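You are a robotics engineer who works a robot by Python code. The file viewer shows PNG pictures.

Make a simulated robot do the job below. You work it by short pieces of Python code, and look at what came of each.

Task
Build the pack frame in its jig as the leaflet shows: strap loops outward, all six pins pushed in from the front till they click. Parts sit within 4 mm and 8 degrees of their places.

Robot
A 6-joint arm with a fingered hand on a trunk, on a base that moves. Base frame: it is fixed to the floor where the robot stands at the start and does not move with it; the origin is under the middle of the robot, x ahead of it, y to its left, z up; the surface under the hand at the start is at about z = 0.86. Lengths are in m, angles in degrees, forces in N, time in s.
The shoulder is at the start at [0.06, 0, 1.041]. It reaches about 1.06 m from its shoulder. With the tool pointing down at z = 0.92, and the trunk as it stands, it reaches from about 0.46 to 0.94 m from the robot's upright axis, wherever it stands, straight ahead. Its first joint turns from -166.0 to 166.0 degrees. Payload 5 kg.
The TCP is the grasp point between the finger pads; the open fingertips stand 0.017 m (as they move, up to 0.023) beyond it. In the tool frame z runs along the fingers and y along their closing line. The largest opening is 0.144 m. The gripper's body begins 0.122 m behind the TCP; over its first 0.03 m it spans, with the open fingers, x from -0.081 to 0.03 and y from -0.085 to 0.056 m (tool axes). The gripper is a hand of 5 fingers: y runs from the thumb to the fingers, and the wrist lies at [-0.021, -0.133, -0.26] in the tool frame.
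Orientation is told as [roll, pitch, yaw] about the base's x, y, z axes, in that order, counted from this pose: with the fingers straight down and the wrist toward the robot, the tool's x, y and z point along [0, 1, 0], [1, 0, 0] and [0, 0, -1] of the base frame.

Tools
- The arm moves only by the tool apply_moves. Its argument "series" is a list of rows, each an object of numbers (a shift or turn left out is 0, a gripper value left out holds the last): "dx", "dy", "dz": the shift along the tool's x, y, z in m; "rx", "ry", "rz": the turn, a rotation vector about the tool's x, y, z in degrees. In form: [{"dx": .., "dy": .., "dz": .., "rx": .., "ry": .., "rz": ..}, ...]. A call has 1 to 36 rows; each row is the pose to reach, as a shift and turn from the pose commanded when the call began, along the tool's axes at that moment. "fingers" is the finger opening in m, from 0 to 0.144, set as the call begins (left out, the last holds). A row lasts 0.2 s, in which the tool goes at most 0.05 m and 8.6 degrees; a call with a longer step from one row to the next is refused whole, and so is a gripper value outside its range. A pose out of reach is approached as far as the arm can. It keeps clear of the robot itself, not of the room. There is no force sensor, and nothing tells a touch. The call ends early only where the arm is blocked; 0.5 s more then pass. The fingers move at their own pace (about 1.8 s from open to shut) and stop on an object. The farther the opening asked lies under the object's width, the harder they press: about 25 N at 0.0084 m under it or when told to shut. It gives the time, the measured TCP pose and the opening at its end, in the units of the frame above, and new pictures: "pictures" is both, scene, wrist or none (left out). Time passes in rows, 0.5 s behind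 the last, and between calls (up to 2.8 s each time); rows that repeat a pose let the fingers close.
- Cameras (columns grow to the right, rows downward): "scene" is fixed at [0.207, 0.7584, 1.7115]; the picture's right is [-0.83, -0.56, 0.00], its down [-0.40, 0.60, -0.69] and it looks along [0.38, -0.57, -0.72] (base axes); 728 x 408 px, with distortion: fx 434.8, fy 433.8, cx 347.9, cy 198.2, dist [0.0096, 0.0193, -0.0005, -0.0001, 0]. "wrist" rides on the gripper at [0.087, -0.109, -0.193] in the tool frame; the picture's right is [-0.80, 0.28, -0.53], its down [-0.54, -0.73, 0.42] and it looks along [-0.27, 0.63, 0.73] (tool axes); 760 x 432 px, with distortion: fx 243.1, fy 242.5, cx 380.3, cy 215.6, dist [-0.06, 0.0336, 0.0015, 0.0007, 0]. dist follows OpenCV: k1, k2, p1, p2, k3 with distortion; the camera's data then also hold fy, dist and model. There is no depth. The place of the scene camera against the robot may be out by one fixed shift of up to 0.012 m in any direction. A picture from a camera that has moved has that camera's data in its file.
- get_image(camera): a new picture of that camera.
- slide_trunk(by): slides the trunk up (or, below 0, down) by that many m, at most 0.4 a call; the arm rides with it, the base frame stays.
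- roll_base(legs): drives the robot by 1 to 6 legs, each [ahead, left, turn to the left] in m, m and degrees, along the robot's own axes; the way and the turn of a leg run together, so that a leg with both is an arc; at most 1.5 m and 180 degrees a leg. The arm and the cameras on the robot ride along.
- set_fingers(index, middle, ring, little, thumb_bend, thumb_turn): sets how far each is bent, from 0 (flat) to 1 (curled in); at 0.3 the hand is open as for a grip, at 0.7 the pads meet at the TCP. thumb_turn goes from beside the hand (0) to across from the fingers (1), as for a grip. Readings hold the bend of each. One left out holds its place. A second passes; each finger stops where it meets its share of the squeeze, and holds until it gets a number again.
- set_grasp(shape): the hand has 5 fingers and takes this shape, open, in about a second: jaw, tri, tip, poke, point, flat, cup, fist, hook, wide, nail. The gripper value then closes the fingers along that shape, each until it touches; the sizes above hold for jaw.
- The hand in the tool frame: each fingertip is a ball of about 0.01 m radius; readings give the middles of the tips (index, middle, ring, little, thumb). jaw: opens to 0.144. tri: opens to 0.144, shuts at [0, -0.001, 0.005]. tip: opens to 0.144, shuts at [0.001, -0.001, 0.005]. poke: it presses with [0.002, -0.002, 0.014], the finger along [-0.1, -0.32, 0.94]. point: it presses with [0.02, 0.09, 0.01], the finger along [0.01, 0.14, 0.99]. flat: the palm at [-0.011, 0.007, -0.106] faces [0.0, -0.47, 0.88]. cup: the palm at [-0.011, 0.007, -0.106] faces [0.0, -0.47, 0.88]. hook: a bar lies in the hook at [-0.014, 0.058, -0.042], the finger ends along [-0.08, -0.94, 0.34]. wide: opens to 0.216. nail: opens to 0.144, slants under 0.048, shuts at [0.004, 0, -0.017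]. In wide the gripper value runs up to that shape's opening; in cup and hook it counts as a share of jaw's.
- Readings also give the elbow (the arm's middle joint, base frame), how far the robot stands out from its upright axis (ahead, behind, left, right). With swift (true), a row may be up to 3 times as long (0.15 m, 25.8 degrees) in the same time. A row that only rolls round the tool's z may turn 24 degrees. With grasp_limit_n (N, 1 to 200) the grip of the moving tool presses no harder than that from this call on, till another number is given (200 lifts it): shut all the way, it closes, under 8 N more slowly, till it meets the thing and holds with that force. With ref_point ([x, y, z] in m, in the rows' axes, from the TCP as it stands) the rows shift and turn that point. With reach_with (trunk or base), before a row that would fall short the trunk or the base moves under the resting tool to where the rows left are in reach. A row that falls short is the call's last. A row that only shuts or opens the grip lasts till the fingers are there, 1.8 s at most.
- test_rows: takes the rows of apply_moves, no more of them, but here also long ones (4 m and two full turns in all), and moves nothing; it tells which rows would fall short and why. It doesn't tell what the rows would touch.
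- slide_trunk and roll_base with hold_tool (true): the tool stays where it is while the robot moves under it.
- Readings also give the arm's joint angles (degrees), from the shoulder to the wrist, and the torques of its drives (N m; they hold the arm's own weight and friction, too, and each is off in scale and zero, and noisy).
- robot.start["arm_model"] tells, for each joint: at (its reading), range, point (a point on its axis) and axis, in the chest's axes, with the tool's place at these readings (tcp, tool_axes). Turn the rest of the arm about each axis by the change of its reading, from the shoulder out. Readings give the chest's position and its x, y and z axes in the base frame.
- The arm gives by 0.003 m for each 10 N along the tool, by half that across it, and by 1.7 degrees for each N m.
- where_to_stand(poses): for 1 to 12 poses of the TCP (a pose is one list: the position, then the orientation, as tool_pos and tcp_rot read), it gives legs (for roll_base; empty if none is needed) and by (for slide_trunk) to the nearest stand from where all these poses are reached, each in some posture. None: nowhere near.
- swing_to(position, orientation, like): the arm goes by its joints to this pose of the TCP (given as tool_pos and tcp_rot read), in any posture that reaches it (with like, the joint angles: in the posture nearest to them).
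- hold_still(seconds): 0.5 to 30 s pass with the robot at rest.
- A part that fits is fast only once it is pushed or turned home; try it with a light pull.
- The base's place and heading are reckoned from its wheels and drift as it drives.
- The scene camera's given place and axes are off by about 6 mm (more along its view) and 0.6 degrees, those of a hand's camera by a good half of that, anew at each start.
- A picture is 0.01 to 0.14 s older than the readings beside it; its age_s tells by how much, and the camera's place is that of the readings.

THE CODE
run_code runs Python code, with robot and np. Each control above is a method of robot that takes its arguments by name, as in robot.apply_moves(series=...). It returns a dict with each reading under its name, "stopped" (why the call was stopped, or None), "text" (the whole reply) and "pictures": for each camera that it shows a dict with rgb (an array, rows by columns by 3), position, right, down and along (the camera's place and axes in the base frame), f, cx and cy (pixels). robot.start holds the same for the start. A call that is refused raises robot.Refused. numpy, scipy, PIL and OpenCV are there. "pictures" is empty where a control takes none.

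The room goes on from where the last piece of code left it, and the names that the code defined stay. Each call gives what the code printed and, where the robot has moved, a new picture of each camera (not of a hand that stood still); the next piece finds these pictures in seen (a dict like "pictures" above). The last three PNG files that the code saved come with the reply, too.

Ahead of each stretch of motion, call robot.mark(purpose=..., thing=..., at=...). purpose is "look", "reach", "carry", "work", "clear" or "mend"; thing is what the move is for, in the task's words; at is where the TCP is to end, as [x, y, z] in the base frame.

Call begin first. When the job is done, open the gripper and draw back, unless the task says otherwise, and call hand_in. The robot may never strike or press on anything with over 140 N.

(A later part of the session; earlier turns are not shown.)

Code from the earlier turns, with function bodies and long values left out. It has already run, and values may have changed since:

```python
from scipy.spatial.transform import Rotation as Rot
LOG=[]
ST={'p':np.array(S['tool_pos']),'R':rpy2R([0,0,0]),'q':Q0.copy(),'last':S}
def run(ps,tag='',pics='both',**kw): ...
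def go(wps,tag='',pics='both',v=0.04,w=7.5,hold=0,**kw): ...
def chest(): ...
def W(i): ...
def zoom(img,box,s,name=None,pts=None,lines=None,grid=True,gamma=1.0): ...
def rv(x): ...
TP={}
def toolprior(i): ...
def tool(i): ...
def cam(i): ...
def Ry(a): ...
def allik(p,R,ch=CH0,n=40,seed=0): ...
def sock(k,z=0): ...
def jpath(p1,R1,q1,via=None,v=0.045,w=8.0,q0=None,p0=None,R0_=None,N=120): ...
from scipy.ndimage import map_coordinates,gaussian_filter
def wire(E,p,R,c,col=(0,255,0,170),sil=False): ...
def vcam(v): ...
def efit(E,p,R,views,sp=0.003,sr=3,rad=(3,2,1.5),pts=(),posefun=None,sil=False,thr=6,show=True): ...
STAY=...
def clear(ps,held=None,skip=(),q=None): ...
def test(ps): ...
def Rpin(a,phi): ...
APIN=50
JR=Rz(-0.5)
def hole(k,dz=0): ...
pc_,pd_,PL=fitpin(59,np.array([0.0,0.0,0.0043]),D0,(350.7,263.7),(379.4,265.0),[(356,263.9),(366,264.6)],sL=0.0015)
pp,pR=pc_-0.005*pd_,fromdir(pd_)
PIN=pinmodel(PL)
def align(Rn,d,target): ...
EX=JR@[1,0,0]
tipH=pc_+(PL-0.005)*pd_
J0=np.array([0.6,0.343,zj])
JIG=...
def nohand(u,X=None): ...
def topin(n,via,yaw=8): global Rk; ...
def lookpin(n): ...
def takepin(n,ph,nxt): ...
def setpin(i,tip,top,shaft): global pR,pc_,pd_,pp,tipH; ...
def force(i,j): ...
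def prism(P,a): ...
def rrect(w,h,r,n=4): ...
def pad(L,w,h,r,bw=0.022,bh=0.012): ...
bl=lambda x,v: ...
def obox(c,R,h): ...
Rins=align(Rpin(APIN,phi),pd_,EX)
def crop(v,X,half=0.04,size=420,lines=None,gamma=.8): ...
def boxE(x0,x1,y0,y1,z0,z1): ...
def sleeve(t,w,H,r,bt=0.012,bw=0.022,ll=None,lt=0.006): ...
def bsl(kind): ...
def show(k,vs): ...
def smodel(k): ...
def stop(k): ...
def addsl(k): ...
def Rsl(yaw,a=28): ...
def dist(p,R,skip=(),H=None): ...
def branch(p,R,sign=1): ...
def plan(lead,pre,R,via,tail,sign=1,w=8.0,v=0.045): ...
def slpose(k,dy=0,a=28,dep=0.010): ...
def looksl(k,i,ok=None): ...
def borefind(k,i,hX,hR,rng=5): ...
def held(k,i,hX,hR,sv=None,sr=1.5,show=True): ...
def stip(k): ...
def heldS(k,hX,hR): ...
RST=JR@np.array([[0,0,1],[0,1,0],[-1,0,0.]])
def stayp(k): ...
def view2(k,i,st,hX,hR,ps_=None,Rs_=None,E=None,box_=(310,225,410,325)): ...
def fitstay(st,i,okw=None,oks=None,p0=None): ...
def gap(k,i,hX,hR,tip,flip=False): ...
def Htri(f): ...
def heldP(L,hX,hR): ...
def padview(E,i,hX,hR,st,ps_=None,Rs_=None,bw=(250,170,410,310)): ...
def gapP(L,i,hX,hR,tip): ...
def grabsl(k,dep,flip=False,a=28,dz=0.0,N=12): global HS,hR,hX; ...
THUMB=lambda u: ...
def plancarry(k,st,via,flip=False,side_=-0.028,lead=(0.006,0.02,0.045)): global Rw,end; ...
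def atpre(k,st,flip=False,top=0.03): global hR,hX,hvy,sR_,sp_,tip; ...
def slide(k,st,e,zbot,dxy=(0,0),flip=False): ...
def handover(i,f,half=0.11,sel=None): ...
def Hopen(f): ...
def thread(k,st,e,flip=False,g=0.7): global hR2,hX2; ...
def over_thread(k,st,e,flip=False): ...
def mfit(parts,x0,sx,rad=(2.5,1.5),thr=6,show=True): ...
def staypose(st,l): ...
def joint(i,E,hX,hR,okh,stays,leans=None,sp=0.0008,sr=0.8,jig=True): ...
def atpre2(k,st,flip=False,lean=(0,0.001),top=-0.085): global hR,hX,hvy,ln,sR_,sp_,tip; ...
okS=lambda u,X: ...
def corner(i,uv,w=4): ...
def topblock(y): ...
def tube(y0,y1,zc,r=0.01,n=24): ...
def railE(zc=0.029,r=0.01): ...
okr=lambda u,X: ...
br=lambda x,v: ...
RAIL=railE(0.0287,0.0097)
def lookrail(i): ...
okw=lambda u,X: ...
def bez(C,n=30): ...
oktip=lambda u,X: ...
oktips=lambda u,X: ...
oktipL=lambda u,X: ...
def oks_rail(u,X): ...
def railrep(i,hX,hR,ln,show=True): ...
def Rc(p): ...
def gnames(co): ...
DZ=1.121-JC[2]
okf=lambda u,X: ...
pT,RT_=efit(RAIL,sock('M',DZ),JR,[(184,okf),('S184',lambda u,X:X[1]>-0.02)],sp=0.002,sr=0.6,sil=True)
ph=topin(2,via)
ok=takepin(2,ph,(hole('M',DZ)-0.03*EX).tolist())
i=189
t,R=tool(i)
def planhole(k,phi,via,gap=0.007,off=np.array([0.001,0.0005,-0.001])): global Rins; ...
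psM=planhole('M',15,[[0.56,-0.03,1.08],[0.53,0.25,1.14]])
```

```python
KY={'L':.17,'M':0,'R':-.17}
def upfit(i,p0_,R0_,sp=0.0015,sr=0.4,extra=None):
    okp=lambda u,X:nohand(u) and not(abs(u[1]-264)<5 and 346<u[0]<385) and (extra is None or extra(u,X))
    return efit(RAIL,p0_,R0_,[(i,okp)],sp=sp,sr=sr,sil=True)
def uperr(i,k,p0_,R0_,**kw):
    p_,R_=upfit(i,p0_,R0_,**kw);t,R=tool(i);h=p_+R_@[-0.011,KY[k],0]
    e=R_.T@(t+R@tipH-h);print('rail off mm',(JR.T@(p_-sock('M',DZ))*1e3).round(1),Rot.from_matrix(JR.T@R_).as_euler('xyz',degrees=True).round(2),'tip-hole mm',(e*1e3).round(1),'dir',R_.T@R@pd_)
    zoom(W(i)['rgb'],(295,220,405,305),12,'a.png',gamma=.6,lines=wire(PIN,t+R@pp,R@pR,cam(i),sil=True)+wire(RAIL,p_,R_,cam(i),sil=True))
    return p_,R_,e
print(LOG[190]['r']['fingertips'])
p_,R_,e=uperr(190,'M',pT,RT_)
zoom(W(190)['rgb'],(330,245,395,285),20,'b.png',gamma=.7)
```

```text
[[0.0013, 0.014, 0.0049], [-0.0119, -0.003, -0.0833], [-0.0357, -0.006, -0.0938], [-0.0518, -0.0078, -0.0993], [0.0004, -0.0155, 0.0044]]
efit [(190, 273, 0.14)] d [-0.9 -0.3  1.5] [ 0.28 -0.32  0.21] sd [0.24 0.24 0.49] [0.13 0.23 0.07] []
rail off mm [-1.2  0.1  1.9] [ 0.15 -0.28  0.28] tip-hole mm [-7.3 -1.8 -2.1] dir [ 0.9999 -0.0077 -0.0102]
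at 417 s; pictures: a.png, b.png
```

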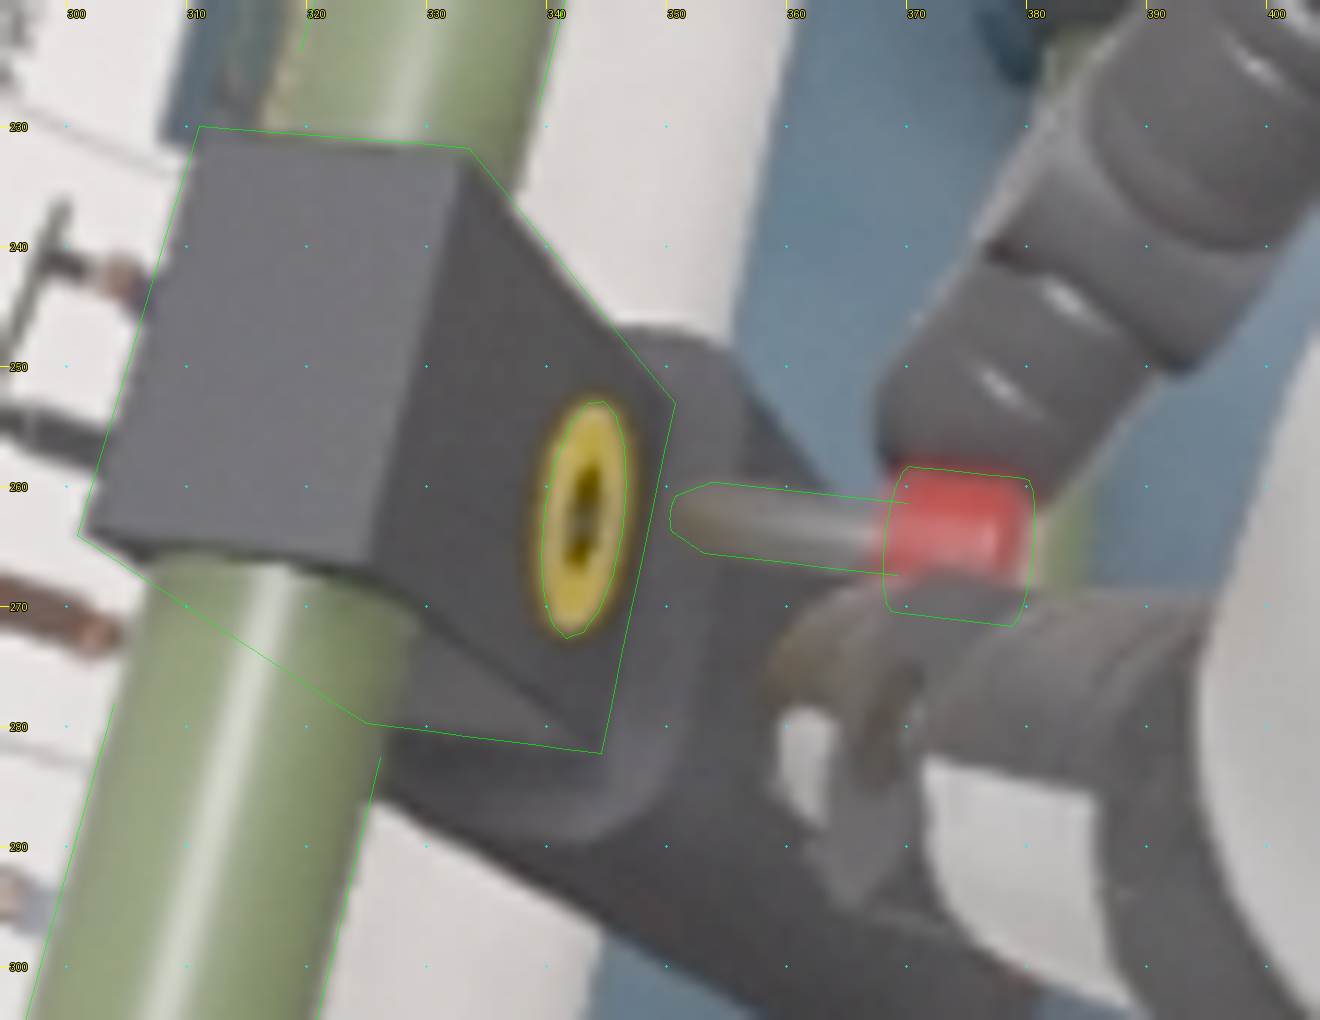

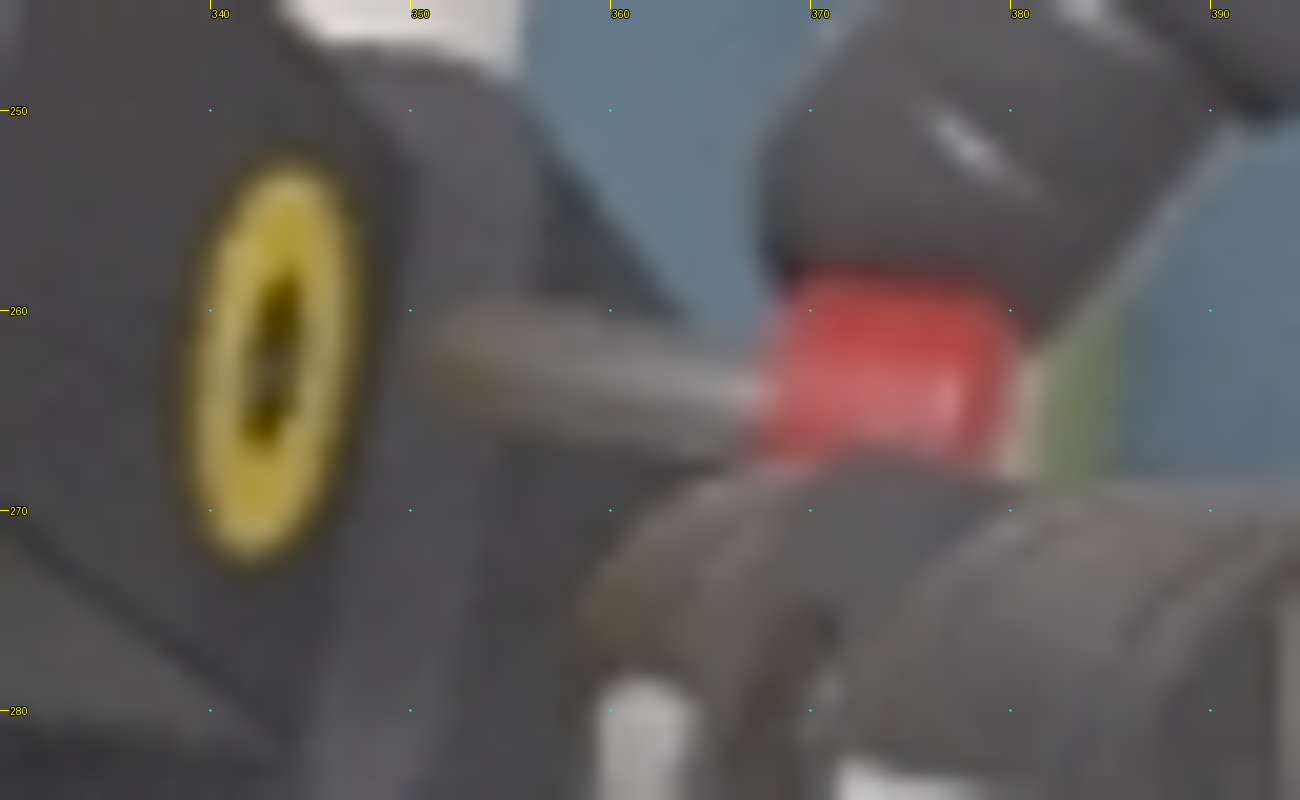

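```python
setpin(190,(350.3,262.0),(378.5,264.9),[(355,262.5),(360,263.2),(365,263.8)])
def railtool(i,p0_,R0_,sv=True,oks=lambda u,X:X[1]>0.02):
    """tool pose from jig + rail (rail pose nearly known); returns rail pose"""
    TP.pop(i,None);t,R=toolprior(i)
    tc=lambda x:(t+x[:3],rv(x[3:6])@R)
    def world(p,Rm,x,v):
        if isinstance(v,str): return p,Rm
        t2,R2=tc(x);D_=R@R2.T;return t+D_@(p-t2),D_@Rm
    rp=lambda x:(p0_+x[6:9],rv(x[9:12])@R0_)
    okp=lambda u,X:nohand(u) and not(abs(u[1]-264)<5 and 346<u[0]<385)
    parts=[(RAIL,lambda x,v:world(*rp(x),x,v),[(i,okp)]+([(f'S{i}',oks)] if sv else [])),(JIG,lambda x,v:world(np.array(J0),np.eye(3),x,v),[(i,nohand)])]
    x=mfit(parts,[0]*12,[0.001]*3+[0.003]*3+[0.002,0.0006,0.0003,0.001,0.008,0.003]);TP[i]=tc(x);return rp(x)
def uperr2(i,k,p0_,R0_,**kw):
    p_,R_=railtool(i,p0_,R0_,**kw);t,R=tool(i);h=p_+R_@[-0.011,KY[k],0]
    e=R_.T@(t+R@tipH-h);print('rail off mm',(JR.T@(p_-sock('M',DZ))*1e3).round(1),Rot.from_matrix(JR.T@R_).as_euler('xyz',degrees=True).round(2),'tip-hole mm',(e*1e3).round(1),'dir',R_.T@R@pd_)
    zoom(W(i)['rgb'],(295,220,405,305),12,'a.png',gamma=.6,lines=wire(PIN,t+R@pp,R@pR,cam(i),sil=True)+wire(RAIL,p_,R_,cam(i),sil=True))
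    c=vcam(f'S{i}');crop(f'S{i}',h,0.05,900,wire(PIN,t+R@pp,R@pR,c,sil=True)+wire(RAIL,p_,R_,c,sil=True),gamma=.6).save('b.png')
    return p_,R_,e
pT=pT.copy();pT[2]=1.1211
p_,R_,e=uperr2(190,'M',pT,RT_)
```

```text
centre [0.0012 0.0004 0.0041] dir [ 0.7552 -0.0896  0.6493] L 0.0296 tip [ 0.0198 -0.0018  0.02  ] res [-0.2  0.1  0.5  0.8  0.3 -0.1 -0.2  1.2  0.7 -0.2 -0.2 -0.   0.2 -0.1]
mfit [(190, 271, 0.18), ('S190', 96, 0.11), (190, 40, 0.12)] 
  x/sx [ 0.3  0.6 -0.8 -0.2 -0.2 -0.3 -0.1  0.   0.1 -0.  -0.2  0.2]
rail off mm [-0.6  0.4  0.1] [-0.13 -0.07  0.1 ] tip-hole mm [-6.9 -1.8 -0.9] dir [ 1.     -0.0068 -0.0021]
at 417 s; pictures: a.png, b.png
```

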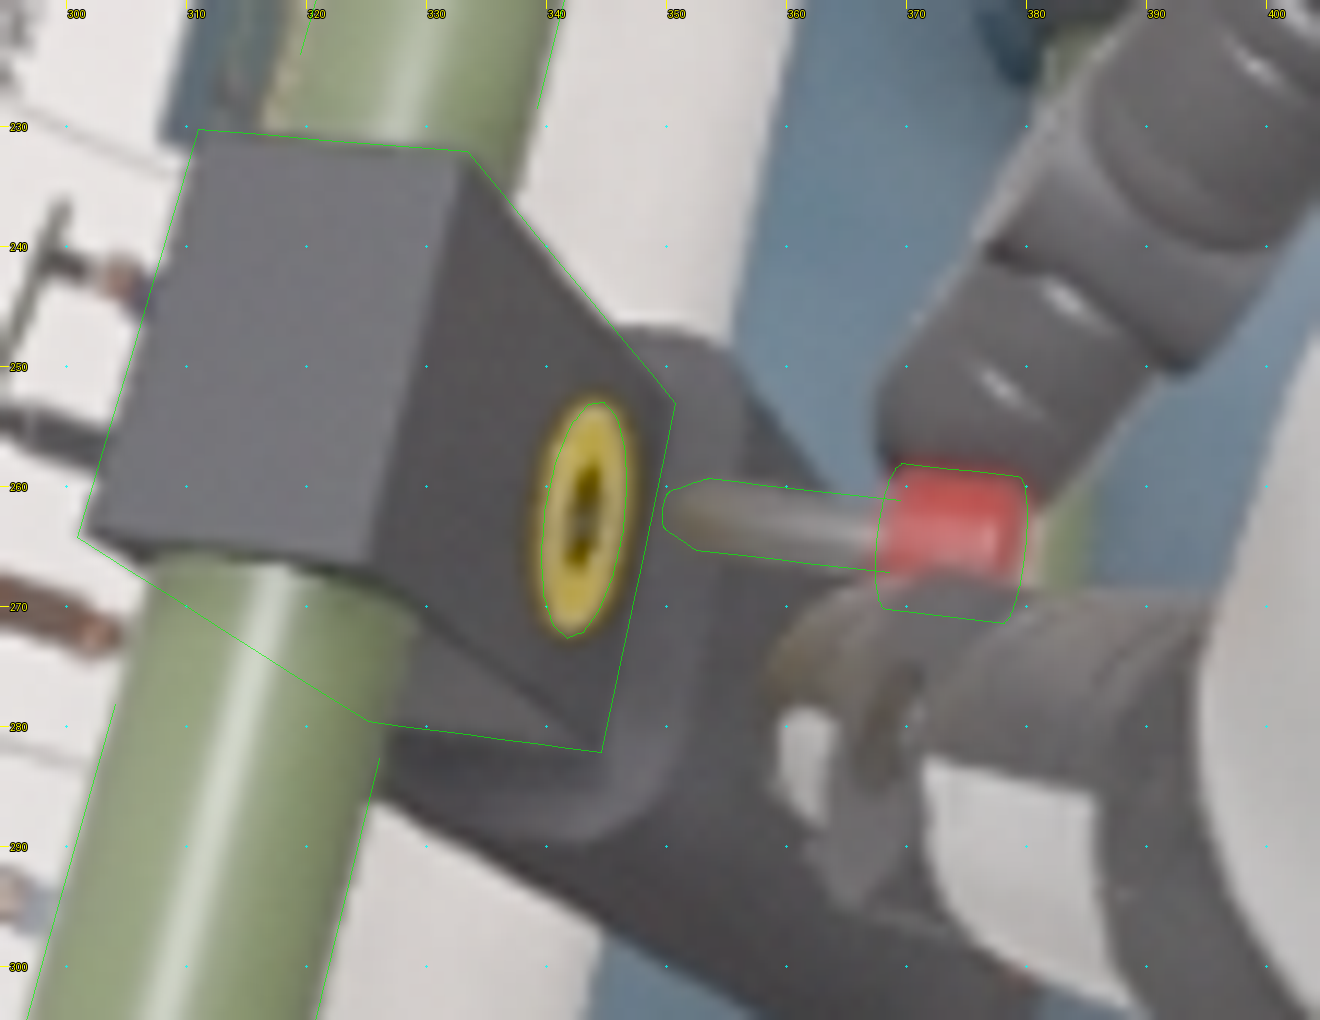

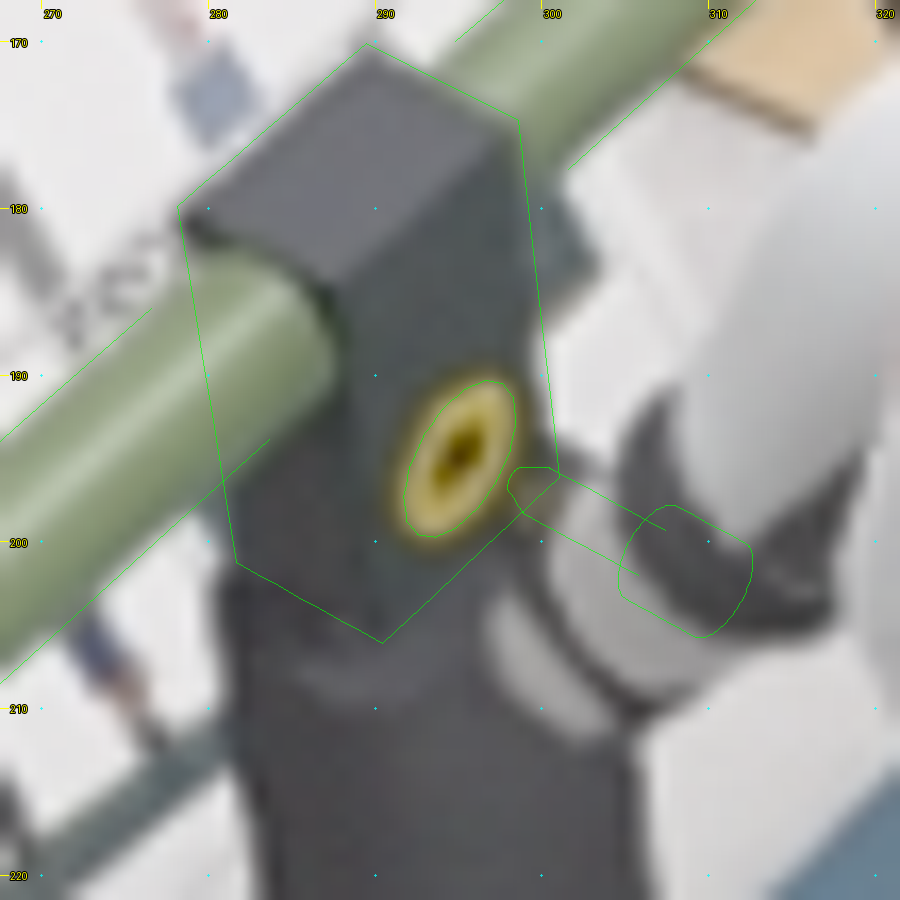

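```python
d=JR@np.array([0.0058,0.0017,0.001])
robot.mark(purpose='work',thing='pin',at=(ST['p']+d).tolist())
r=go([(ST['p']+d,None,0.0035)],'mouthUM','both');i=len(LOG)-1
p_,R_,e=uperr2(i,'M',pT,RT_)
crop(f'S{i}',hole('M',DZ),0.03,700,gamma=.6).save('c.png')
```

```text
#191 t=417.5 stop=None pos=[0.5954, 0.3442, 1.1234] rot=[39.3, 14.8, -96.0] err_mm=[-0.7 -1.9 -0.2] err_deg=[-0.15  0.24 -0.11] open=0.0094 q=[-50.7, 20.4, 0.0, 77.5, -75.1, 107.2, 134.3] tq=[-0.28, -26.06, 1.09, -15.06, -2.41, -1.01, -0.29] chest=[0.0009, 0.0021, 1.0408]
mfit [(191, 265, 0.15), ('S191', 96, 0.11), (191, 41, 0.12)] 
  x/sx [-0.2  0.9 -0.7 -0.2  0.1 -0.2 -0.1 -0.1 -0.  -0.  -0.2  0.3]
rail off mm [-0.5  0.3  0.1] [-0.13 -0.07  0.12] tip-hole mm [-0.2  0.1 -0.1] dir [ 1.     -0.0069 -0.0017]
at 417 s; pictures: scene, wrist, a.png, b.png, c.png
```

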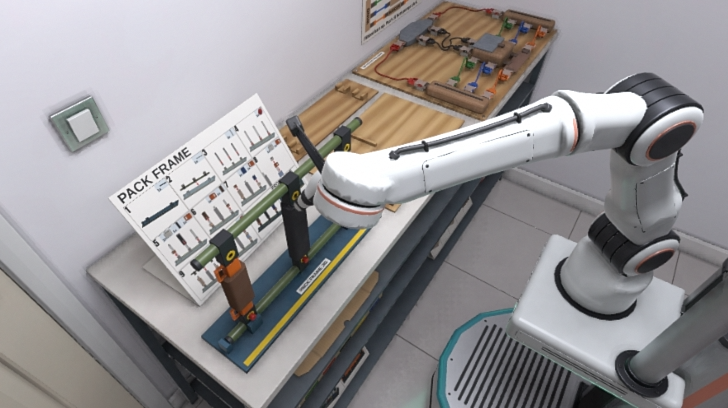

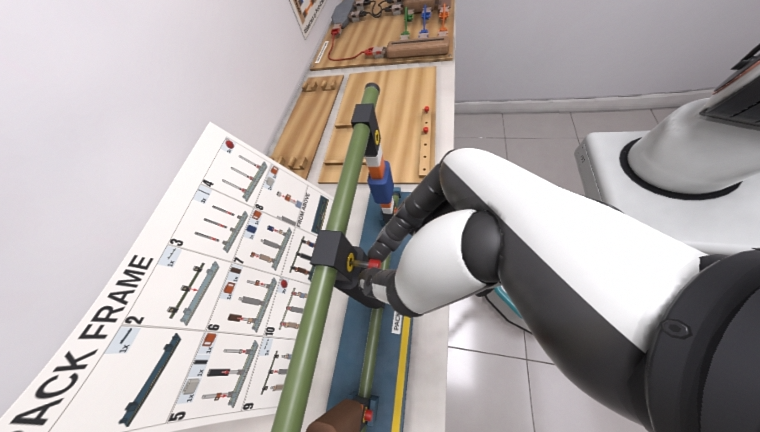

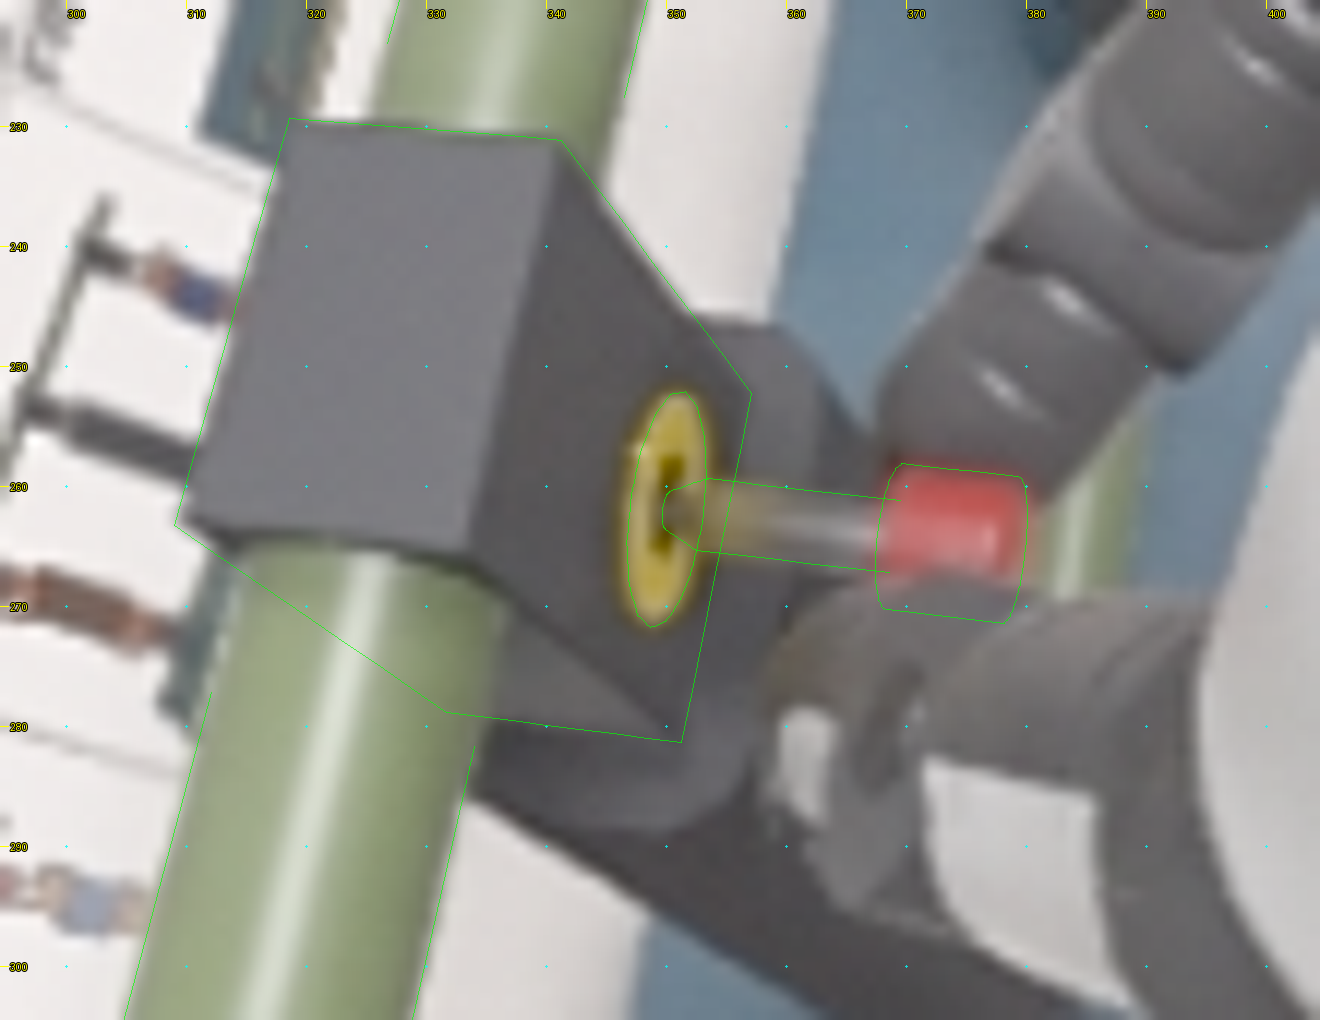

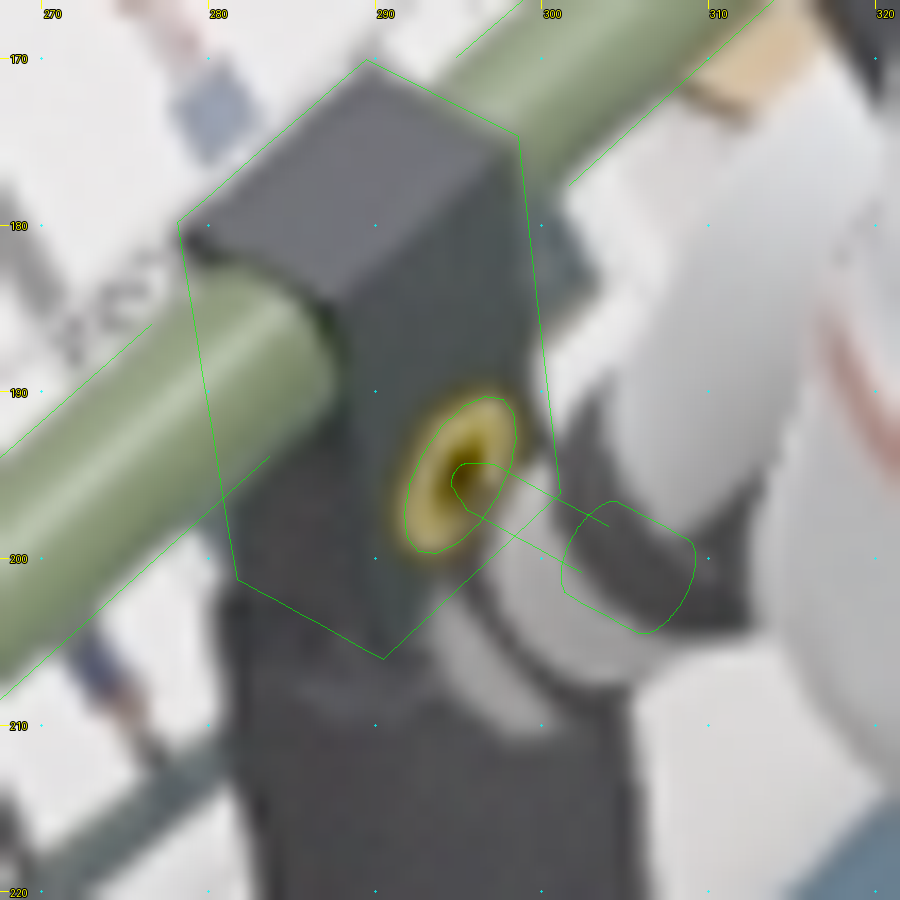

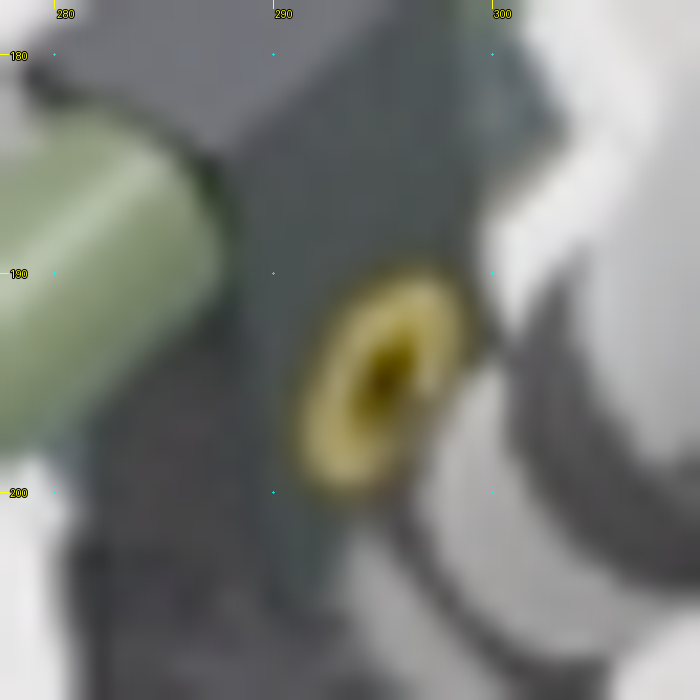

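```python
d=JR@np.array([0.010,0.0,0.0005])
robot.mark(purpose='work',thing='pin',at=(ST['p']+d).tolist())
r=go([(ST['p']+d,None,0.003)],'inUM','both');i=len(LOG)-1
print(force(i,191),r['fingertips'][0],r['fingertips'][4])
p_,R_,e=uperr2(i,'M',pT,RT_)
```

```text
#192 t=419.0 stop=None pos=[0.606, 0.3457, 1.1239] rot=[39.3, 14.8, -96.1] err_mm=[-0.1 -0.3 -0.2] err_deg=[-0.15  0.24 -0.21] open=0.0094 q=[-49.9, 21.7, 0.0, 75.5, -75.2, 107.2, 133.3] tq=[-0.67, -26.32, 0.85, -15.18, -2.42, -1.08, -0.23] chest=[0.001, 0.0021, 1.0408]
(array([-0.201 ,  0.4955,  0.4622]), array([ 0.05, -0.  ,  0.24, -0.14,  0.01,  0.  , -0.06])) [0.0013, 0.014, 0.0049] [0.0004, -0.0155, 0.0044]
mfit [(192, 55, 0.48), ('S192', 55, 0.35), (192, 41, 0.14)] 
  x/sx [ 1.2  0.5  0.4 -0.4  1.3  1.3  1.2  0.9  0.3  0.3  0.1 -2.7]
rail off mm [2.  0.9 0.2] [-0.11  0.07 -0.39] tip-hole mm [9.3 0.9 1.1] dir [ 1.      0.006  -0.0033]
at 419 s; pictures: scene, wrist, a.png, b.png
```

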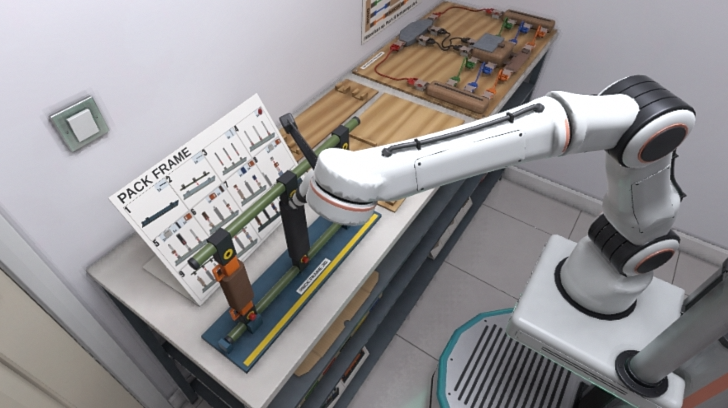

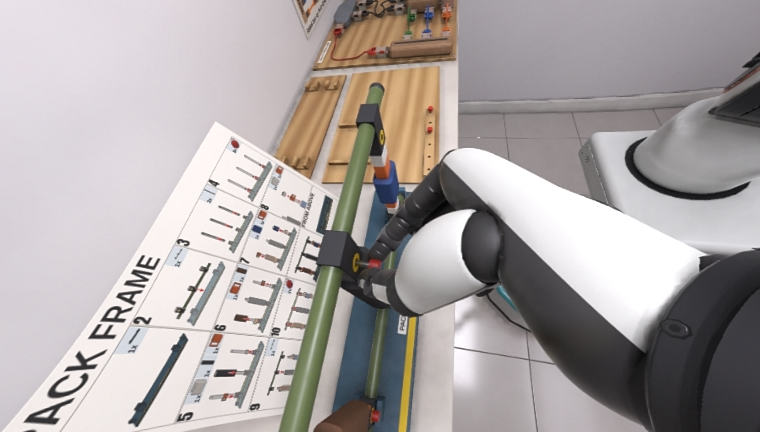

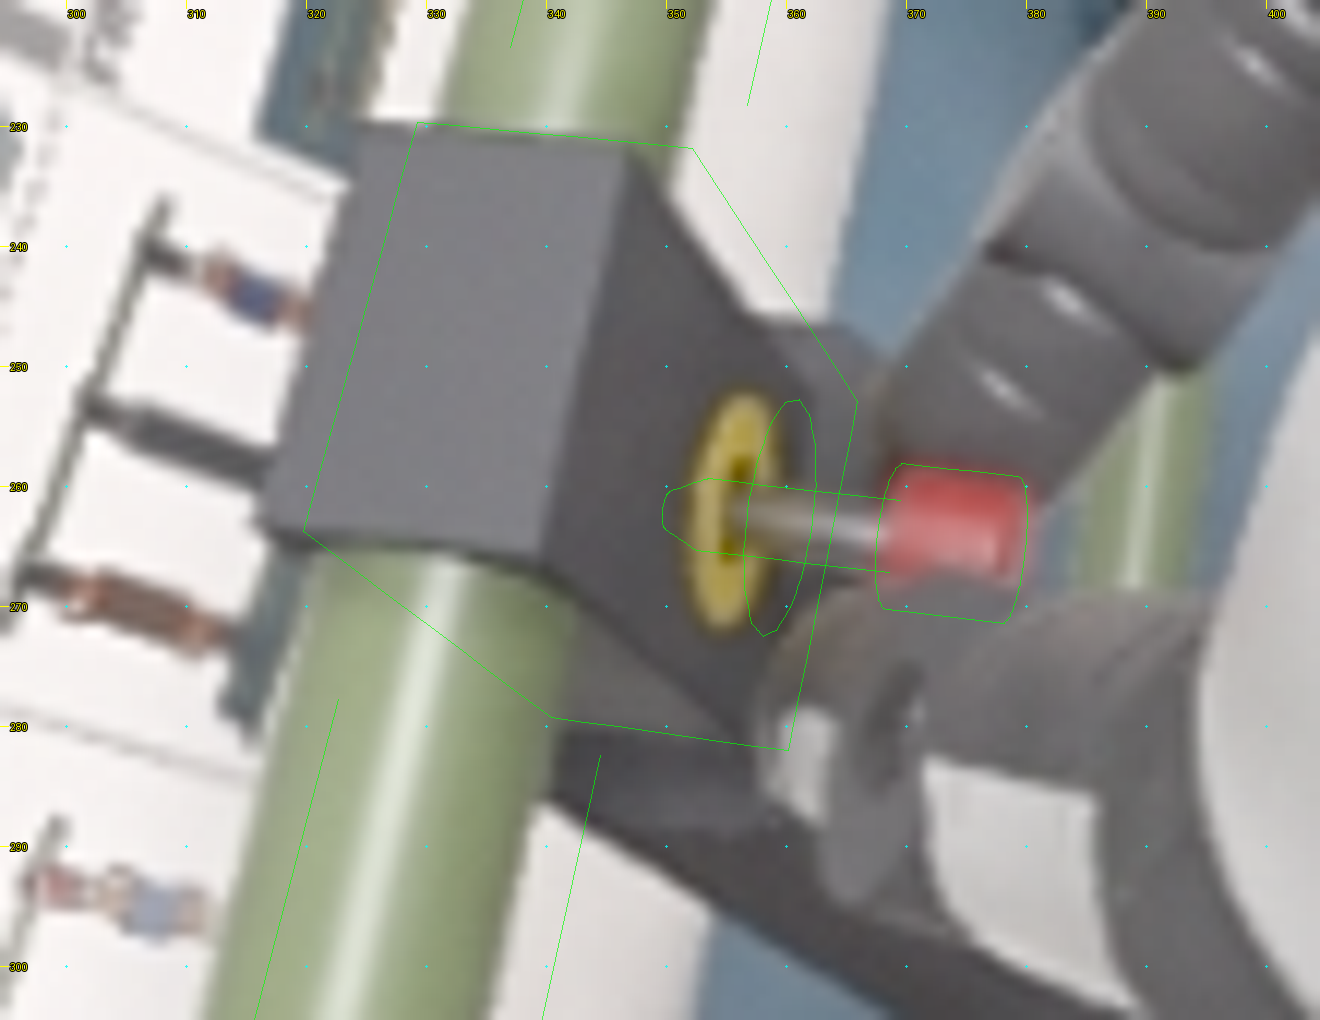

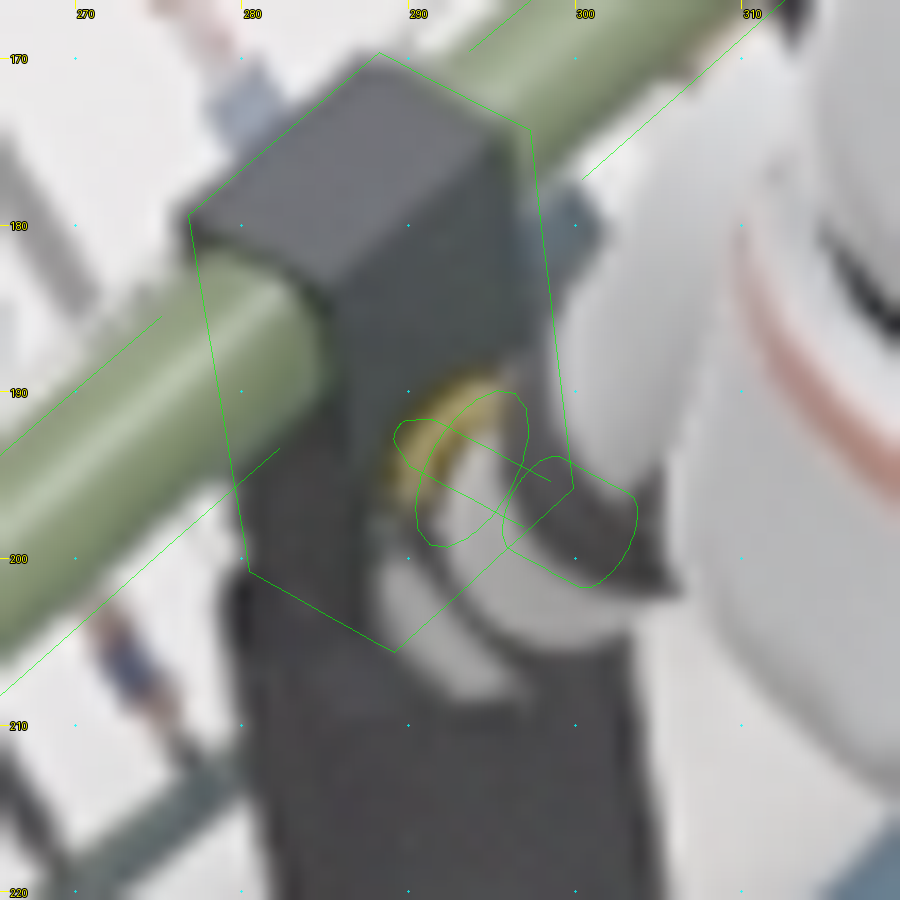

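```python
p_,R_,e=uperr2(192,'M',pT+0.005*EX,Ry(1.2)@RT_)
pts_=np.array([a for a,b_,n in STAY]);w_=(RST@pts_.T).T
print(np.unique(w_[:,2].round(4)))
hs=w_[(abs(w_[:,2]-0.103)<0.006)&(abs(w_[:,1])<0.006)];print(hs.min(0),hs.max(0))
print('stay centre z',stip('M')[2]-0.12)
zoom(W(179)['rgb'],(180,195,220,230),25,'b.png',gamma=1)
zoom(W(178)['rgb'],(175,170,215,205),25,'c.png',gamma=.7)
```

```text
mfit [(192, 253, 0.16), ('S192', 96, 0.2), (192, 40, 0.12)] 
  x/sx [-0.1  0.2 -0.3 -0.5  0.3  0.1 -0.2  0.5 -0.1  0.1 -0.4 -0.3]
rail off mm [4.3 0.7 0.1] [-0.13  1.06  0.03] tip-hole mm [5.7 0.7 0.5] dir [ 0.9998 -0.0048  0.0173]
[-0.12   -0.115  -0.1066 -0.1065 -0.1061 -0.1059 -0.1052 -0.1048 -0.1039 -0.1035 -0.1025 -0.1021 -0.1012 -0.1008 -0.1001 -0.0999 -0.0995 -0.0994
  0.0994  0.0995  0.0999  0.1001  0.1008  0.1012  0.1021  0.1025  0.1035  0.1039  0.1048  0.1052  0.1059  0.1061  0.1065  0.1066  0.115   0.12  ]
[-0.005  -0.0035  0.0994] [-0.005   0.0036  0.1066]
stay centre z 1.0190000000000001
at 419 s; pictures: a.png, b.png, c.png
```

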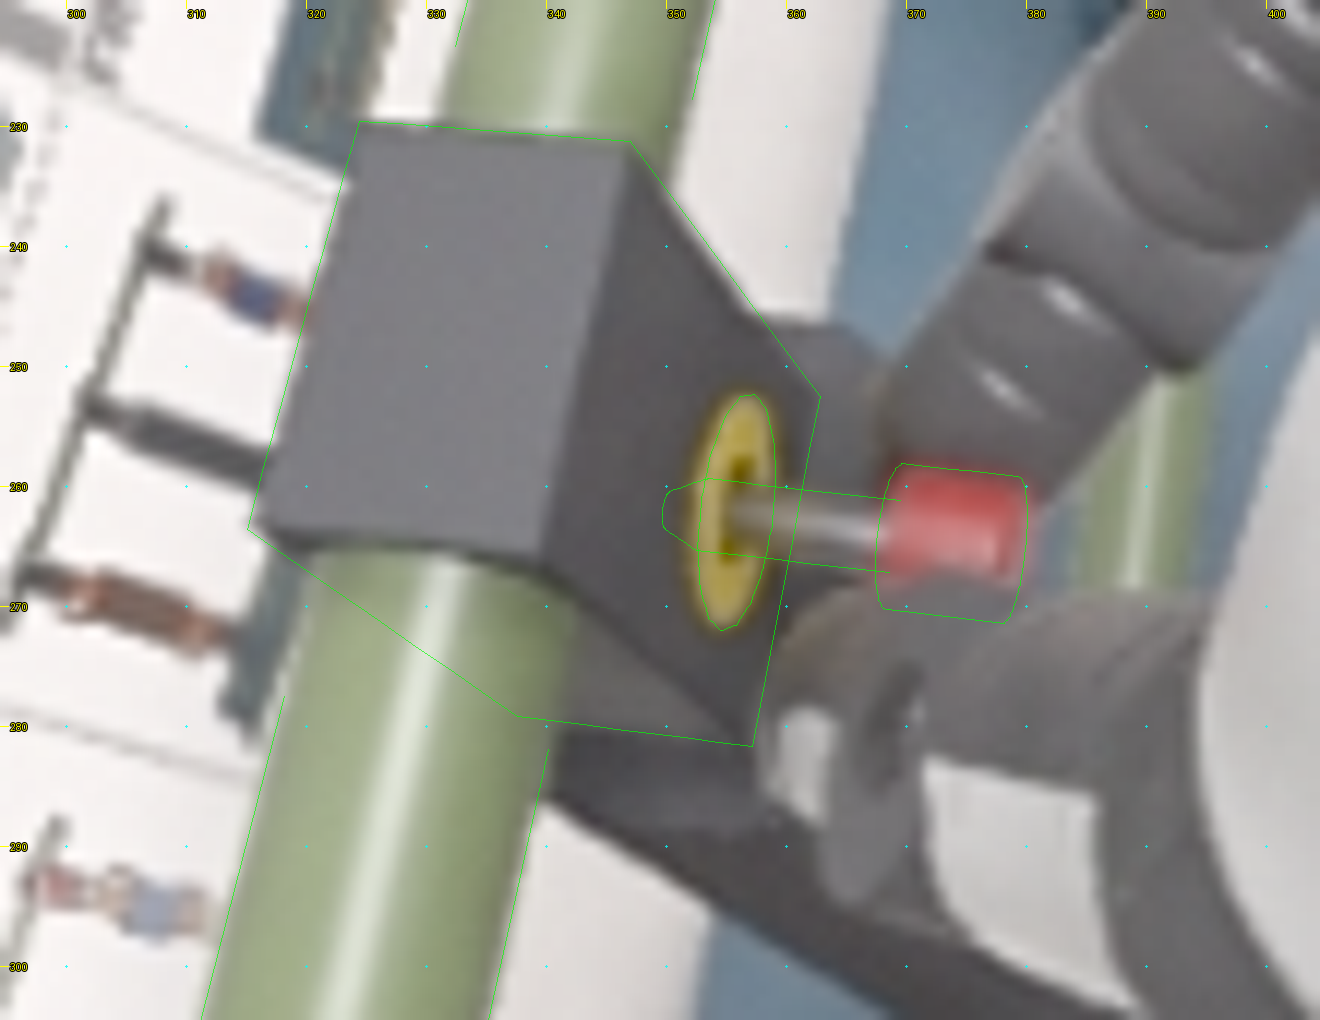

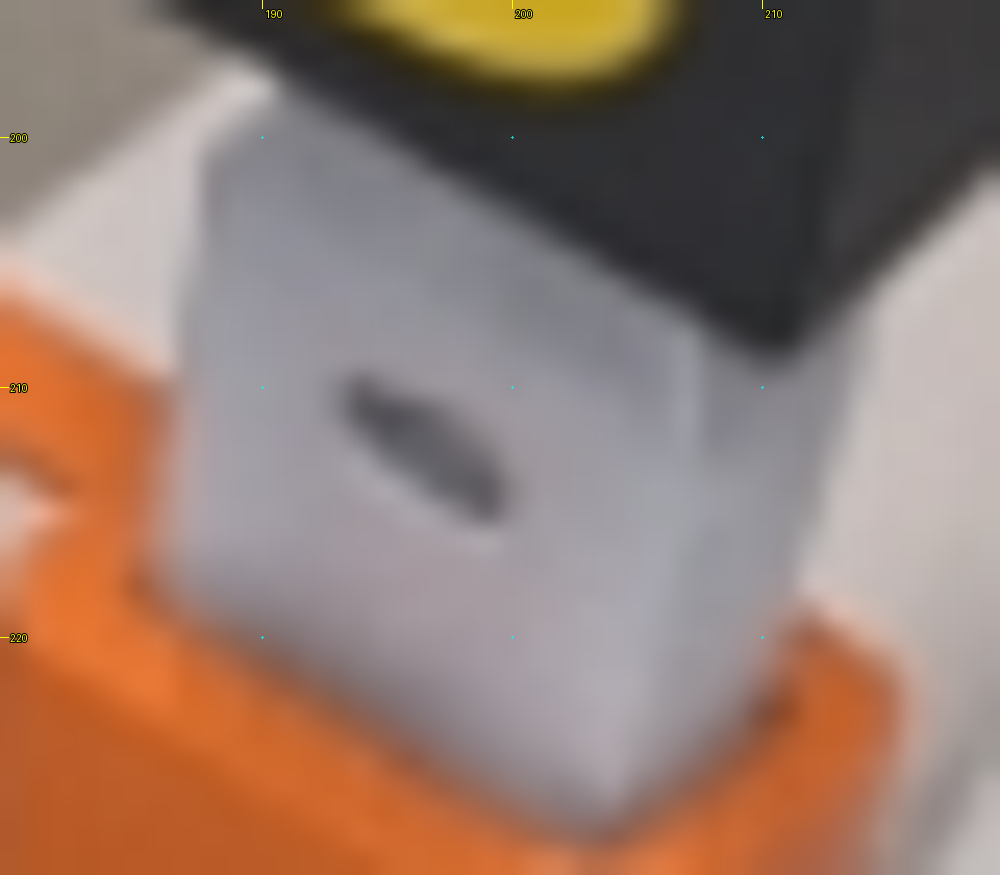

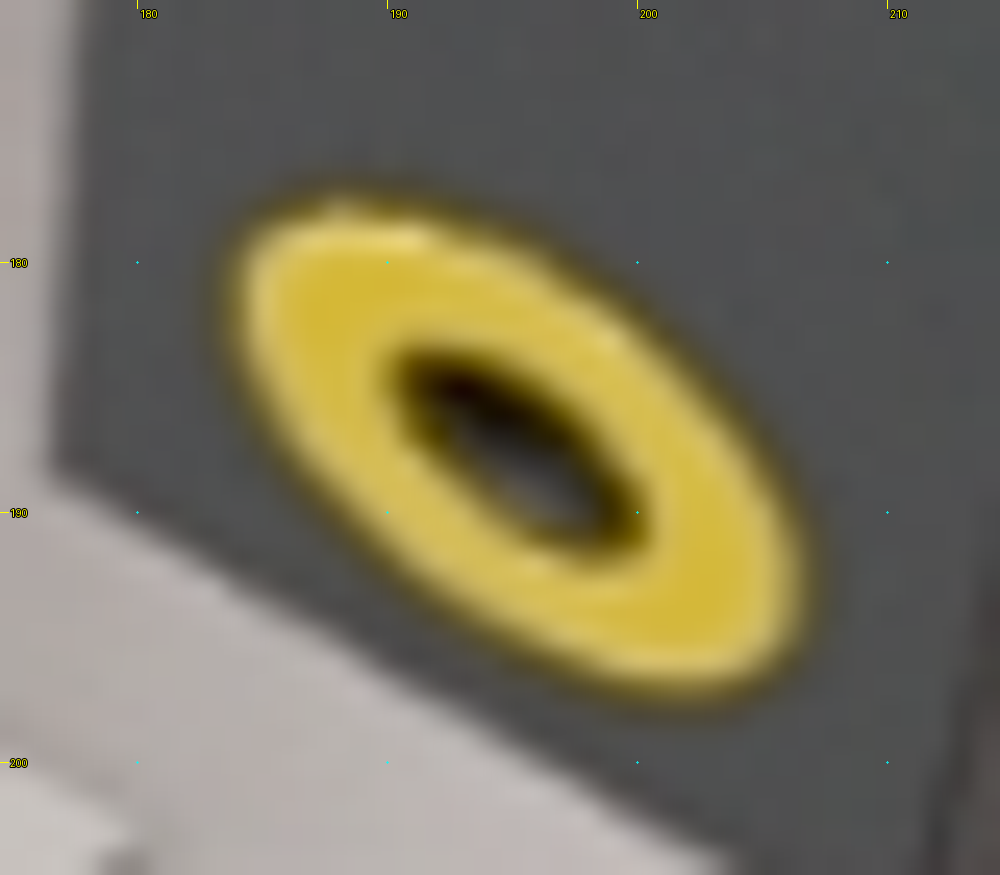

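```python
d=JR@np.array([0.006,-0.0010,0.0003])
robot.mark(purpose='work',thing='pin',at=(ST['p']+d).tolist())
r=go([(ST['p']+d,None,0.002)],'inUM2','both');i=len(LOG)-1
print(force(i,191),r['fingertips'][0],r['fingertips'][4])
def railany(i,xs=(0,0.003,0.006,0.009,0.012)):
    """pick the lean that matches the wrist picture best"""
    TP.pop(i,None);c=cam(i);img=gaussian_filter(W(i)['rgb'].astype(float),(0.7,0.7,0));G=np.sqrt(sum((np.gradient(img[...,ch],axis=a))**2 for ch in range(3) for a in(0,1)));best=None
    for x in np.arange(-0.005,0.0201,0.0007):
        p0_,R0_=pT+x*EX,Ry(np.degrees(x/0.25))@RT_
        U=np.concatenate([u for u,_ in wire(RAIL,p0_,R0_,c,sil=True)]);U=np.array([u for u in U if 3<u[0]<756 and 3<u[1]<428 and nohand(u)])
        s=np.sqrt(map_coordinates(G,[U[:,1],U[:,0]],order=1)).mean()
        if best is None or s>best[0]:best=(s,x,p0_,R0_)
    return best[2],best[3]
p_,R_,e=uperr2(i,'M',*railany(i))
```

```text
#193 t=420.3 stop=None pos=[0.6113, 0.3457, 1.125] rot=[39.3, 14.8, -96.0] err_mm=[-0.8  0.7  0.6] err_deg=[-0.15  0.24 -0.11] open=0.0095 q=[-49.4, 22.3, 0.0, 74.8, -75.1, 106.9, 132.9] tq=[0.58, -25.74, 0.71, -15.22, -2.56, -0.93, -0.24] chest=[0.001, 0.0022, 1.0408]
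(array([ 0.5795, -1.0668, -0.3114]), array([-0.07, -0.16,  0.38,  0.4 , -0.02, -0.02, -0.01])) [0.0013, 0.014, 0.0049] [0.0004, -0.0155, 0.0044]
mfit [(193, 254, 0.15), ('S193', 94, 0.17), (193, 40, 0.13)] 
  x/sx [-0.1  0.5 -0.8 -0.2  0.3  0.2 -0.3 -0.2  0.1  0.1 -0.4 -0.3]
rail off mm [10.1  0.2  0.1] [-0.14  2.39  0.03] tip-hole mm [5.6 0.5 0.4] dir [ 0.9992 -0.0041  0.0406]
at 420 s; pictures: scene, wrist, a.png, b.png
```

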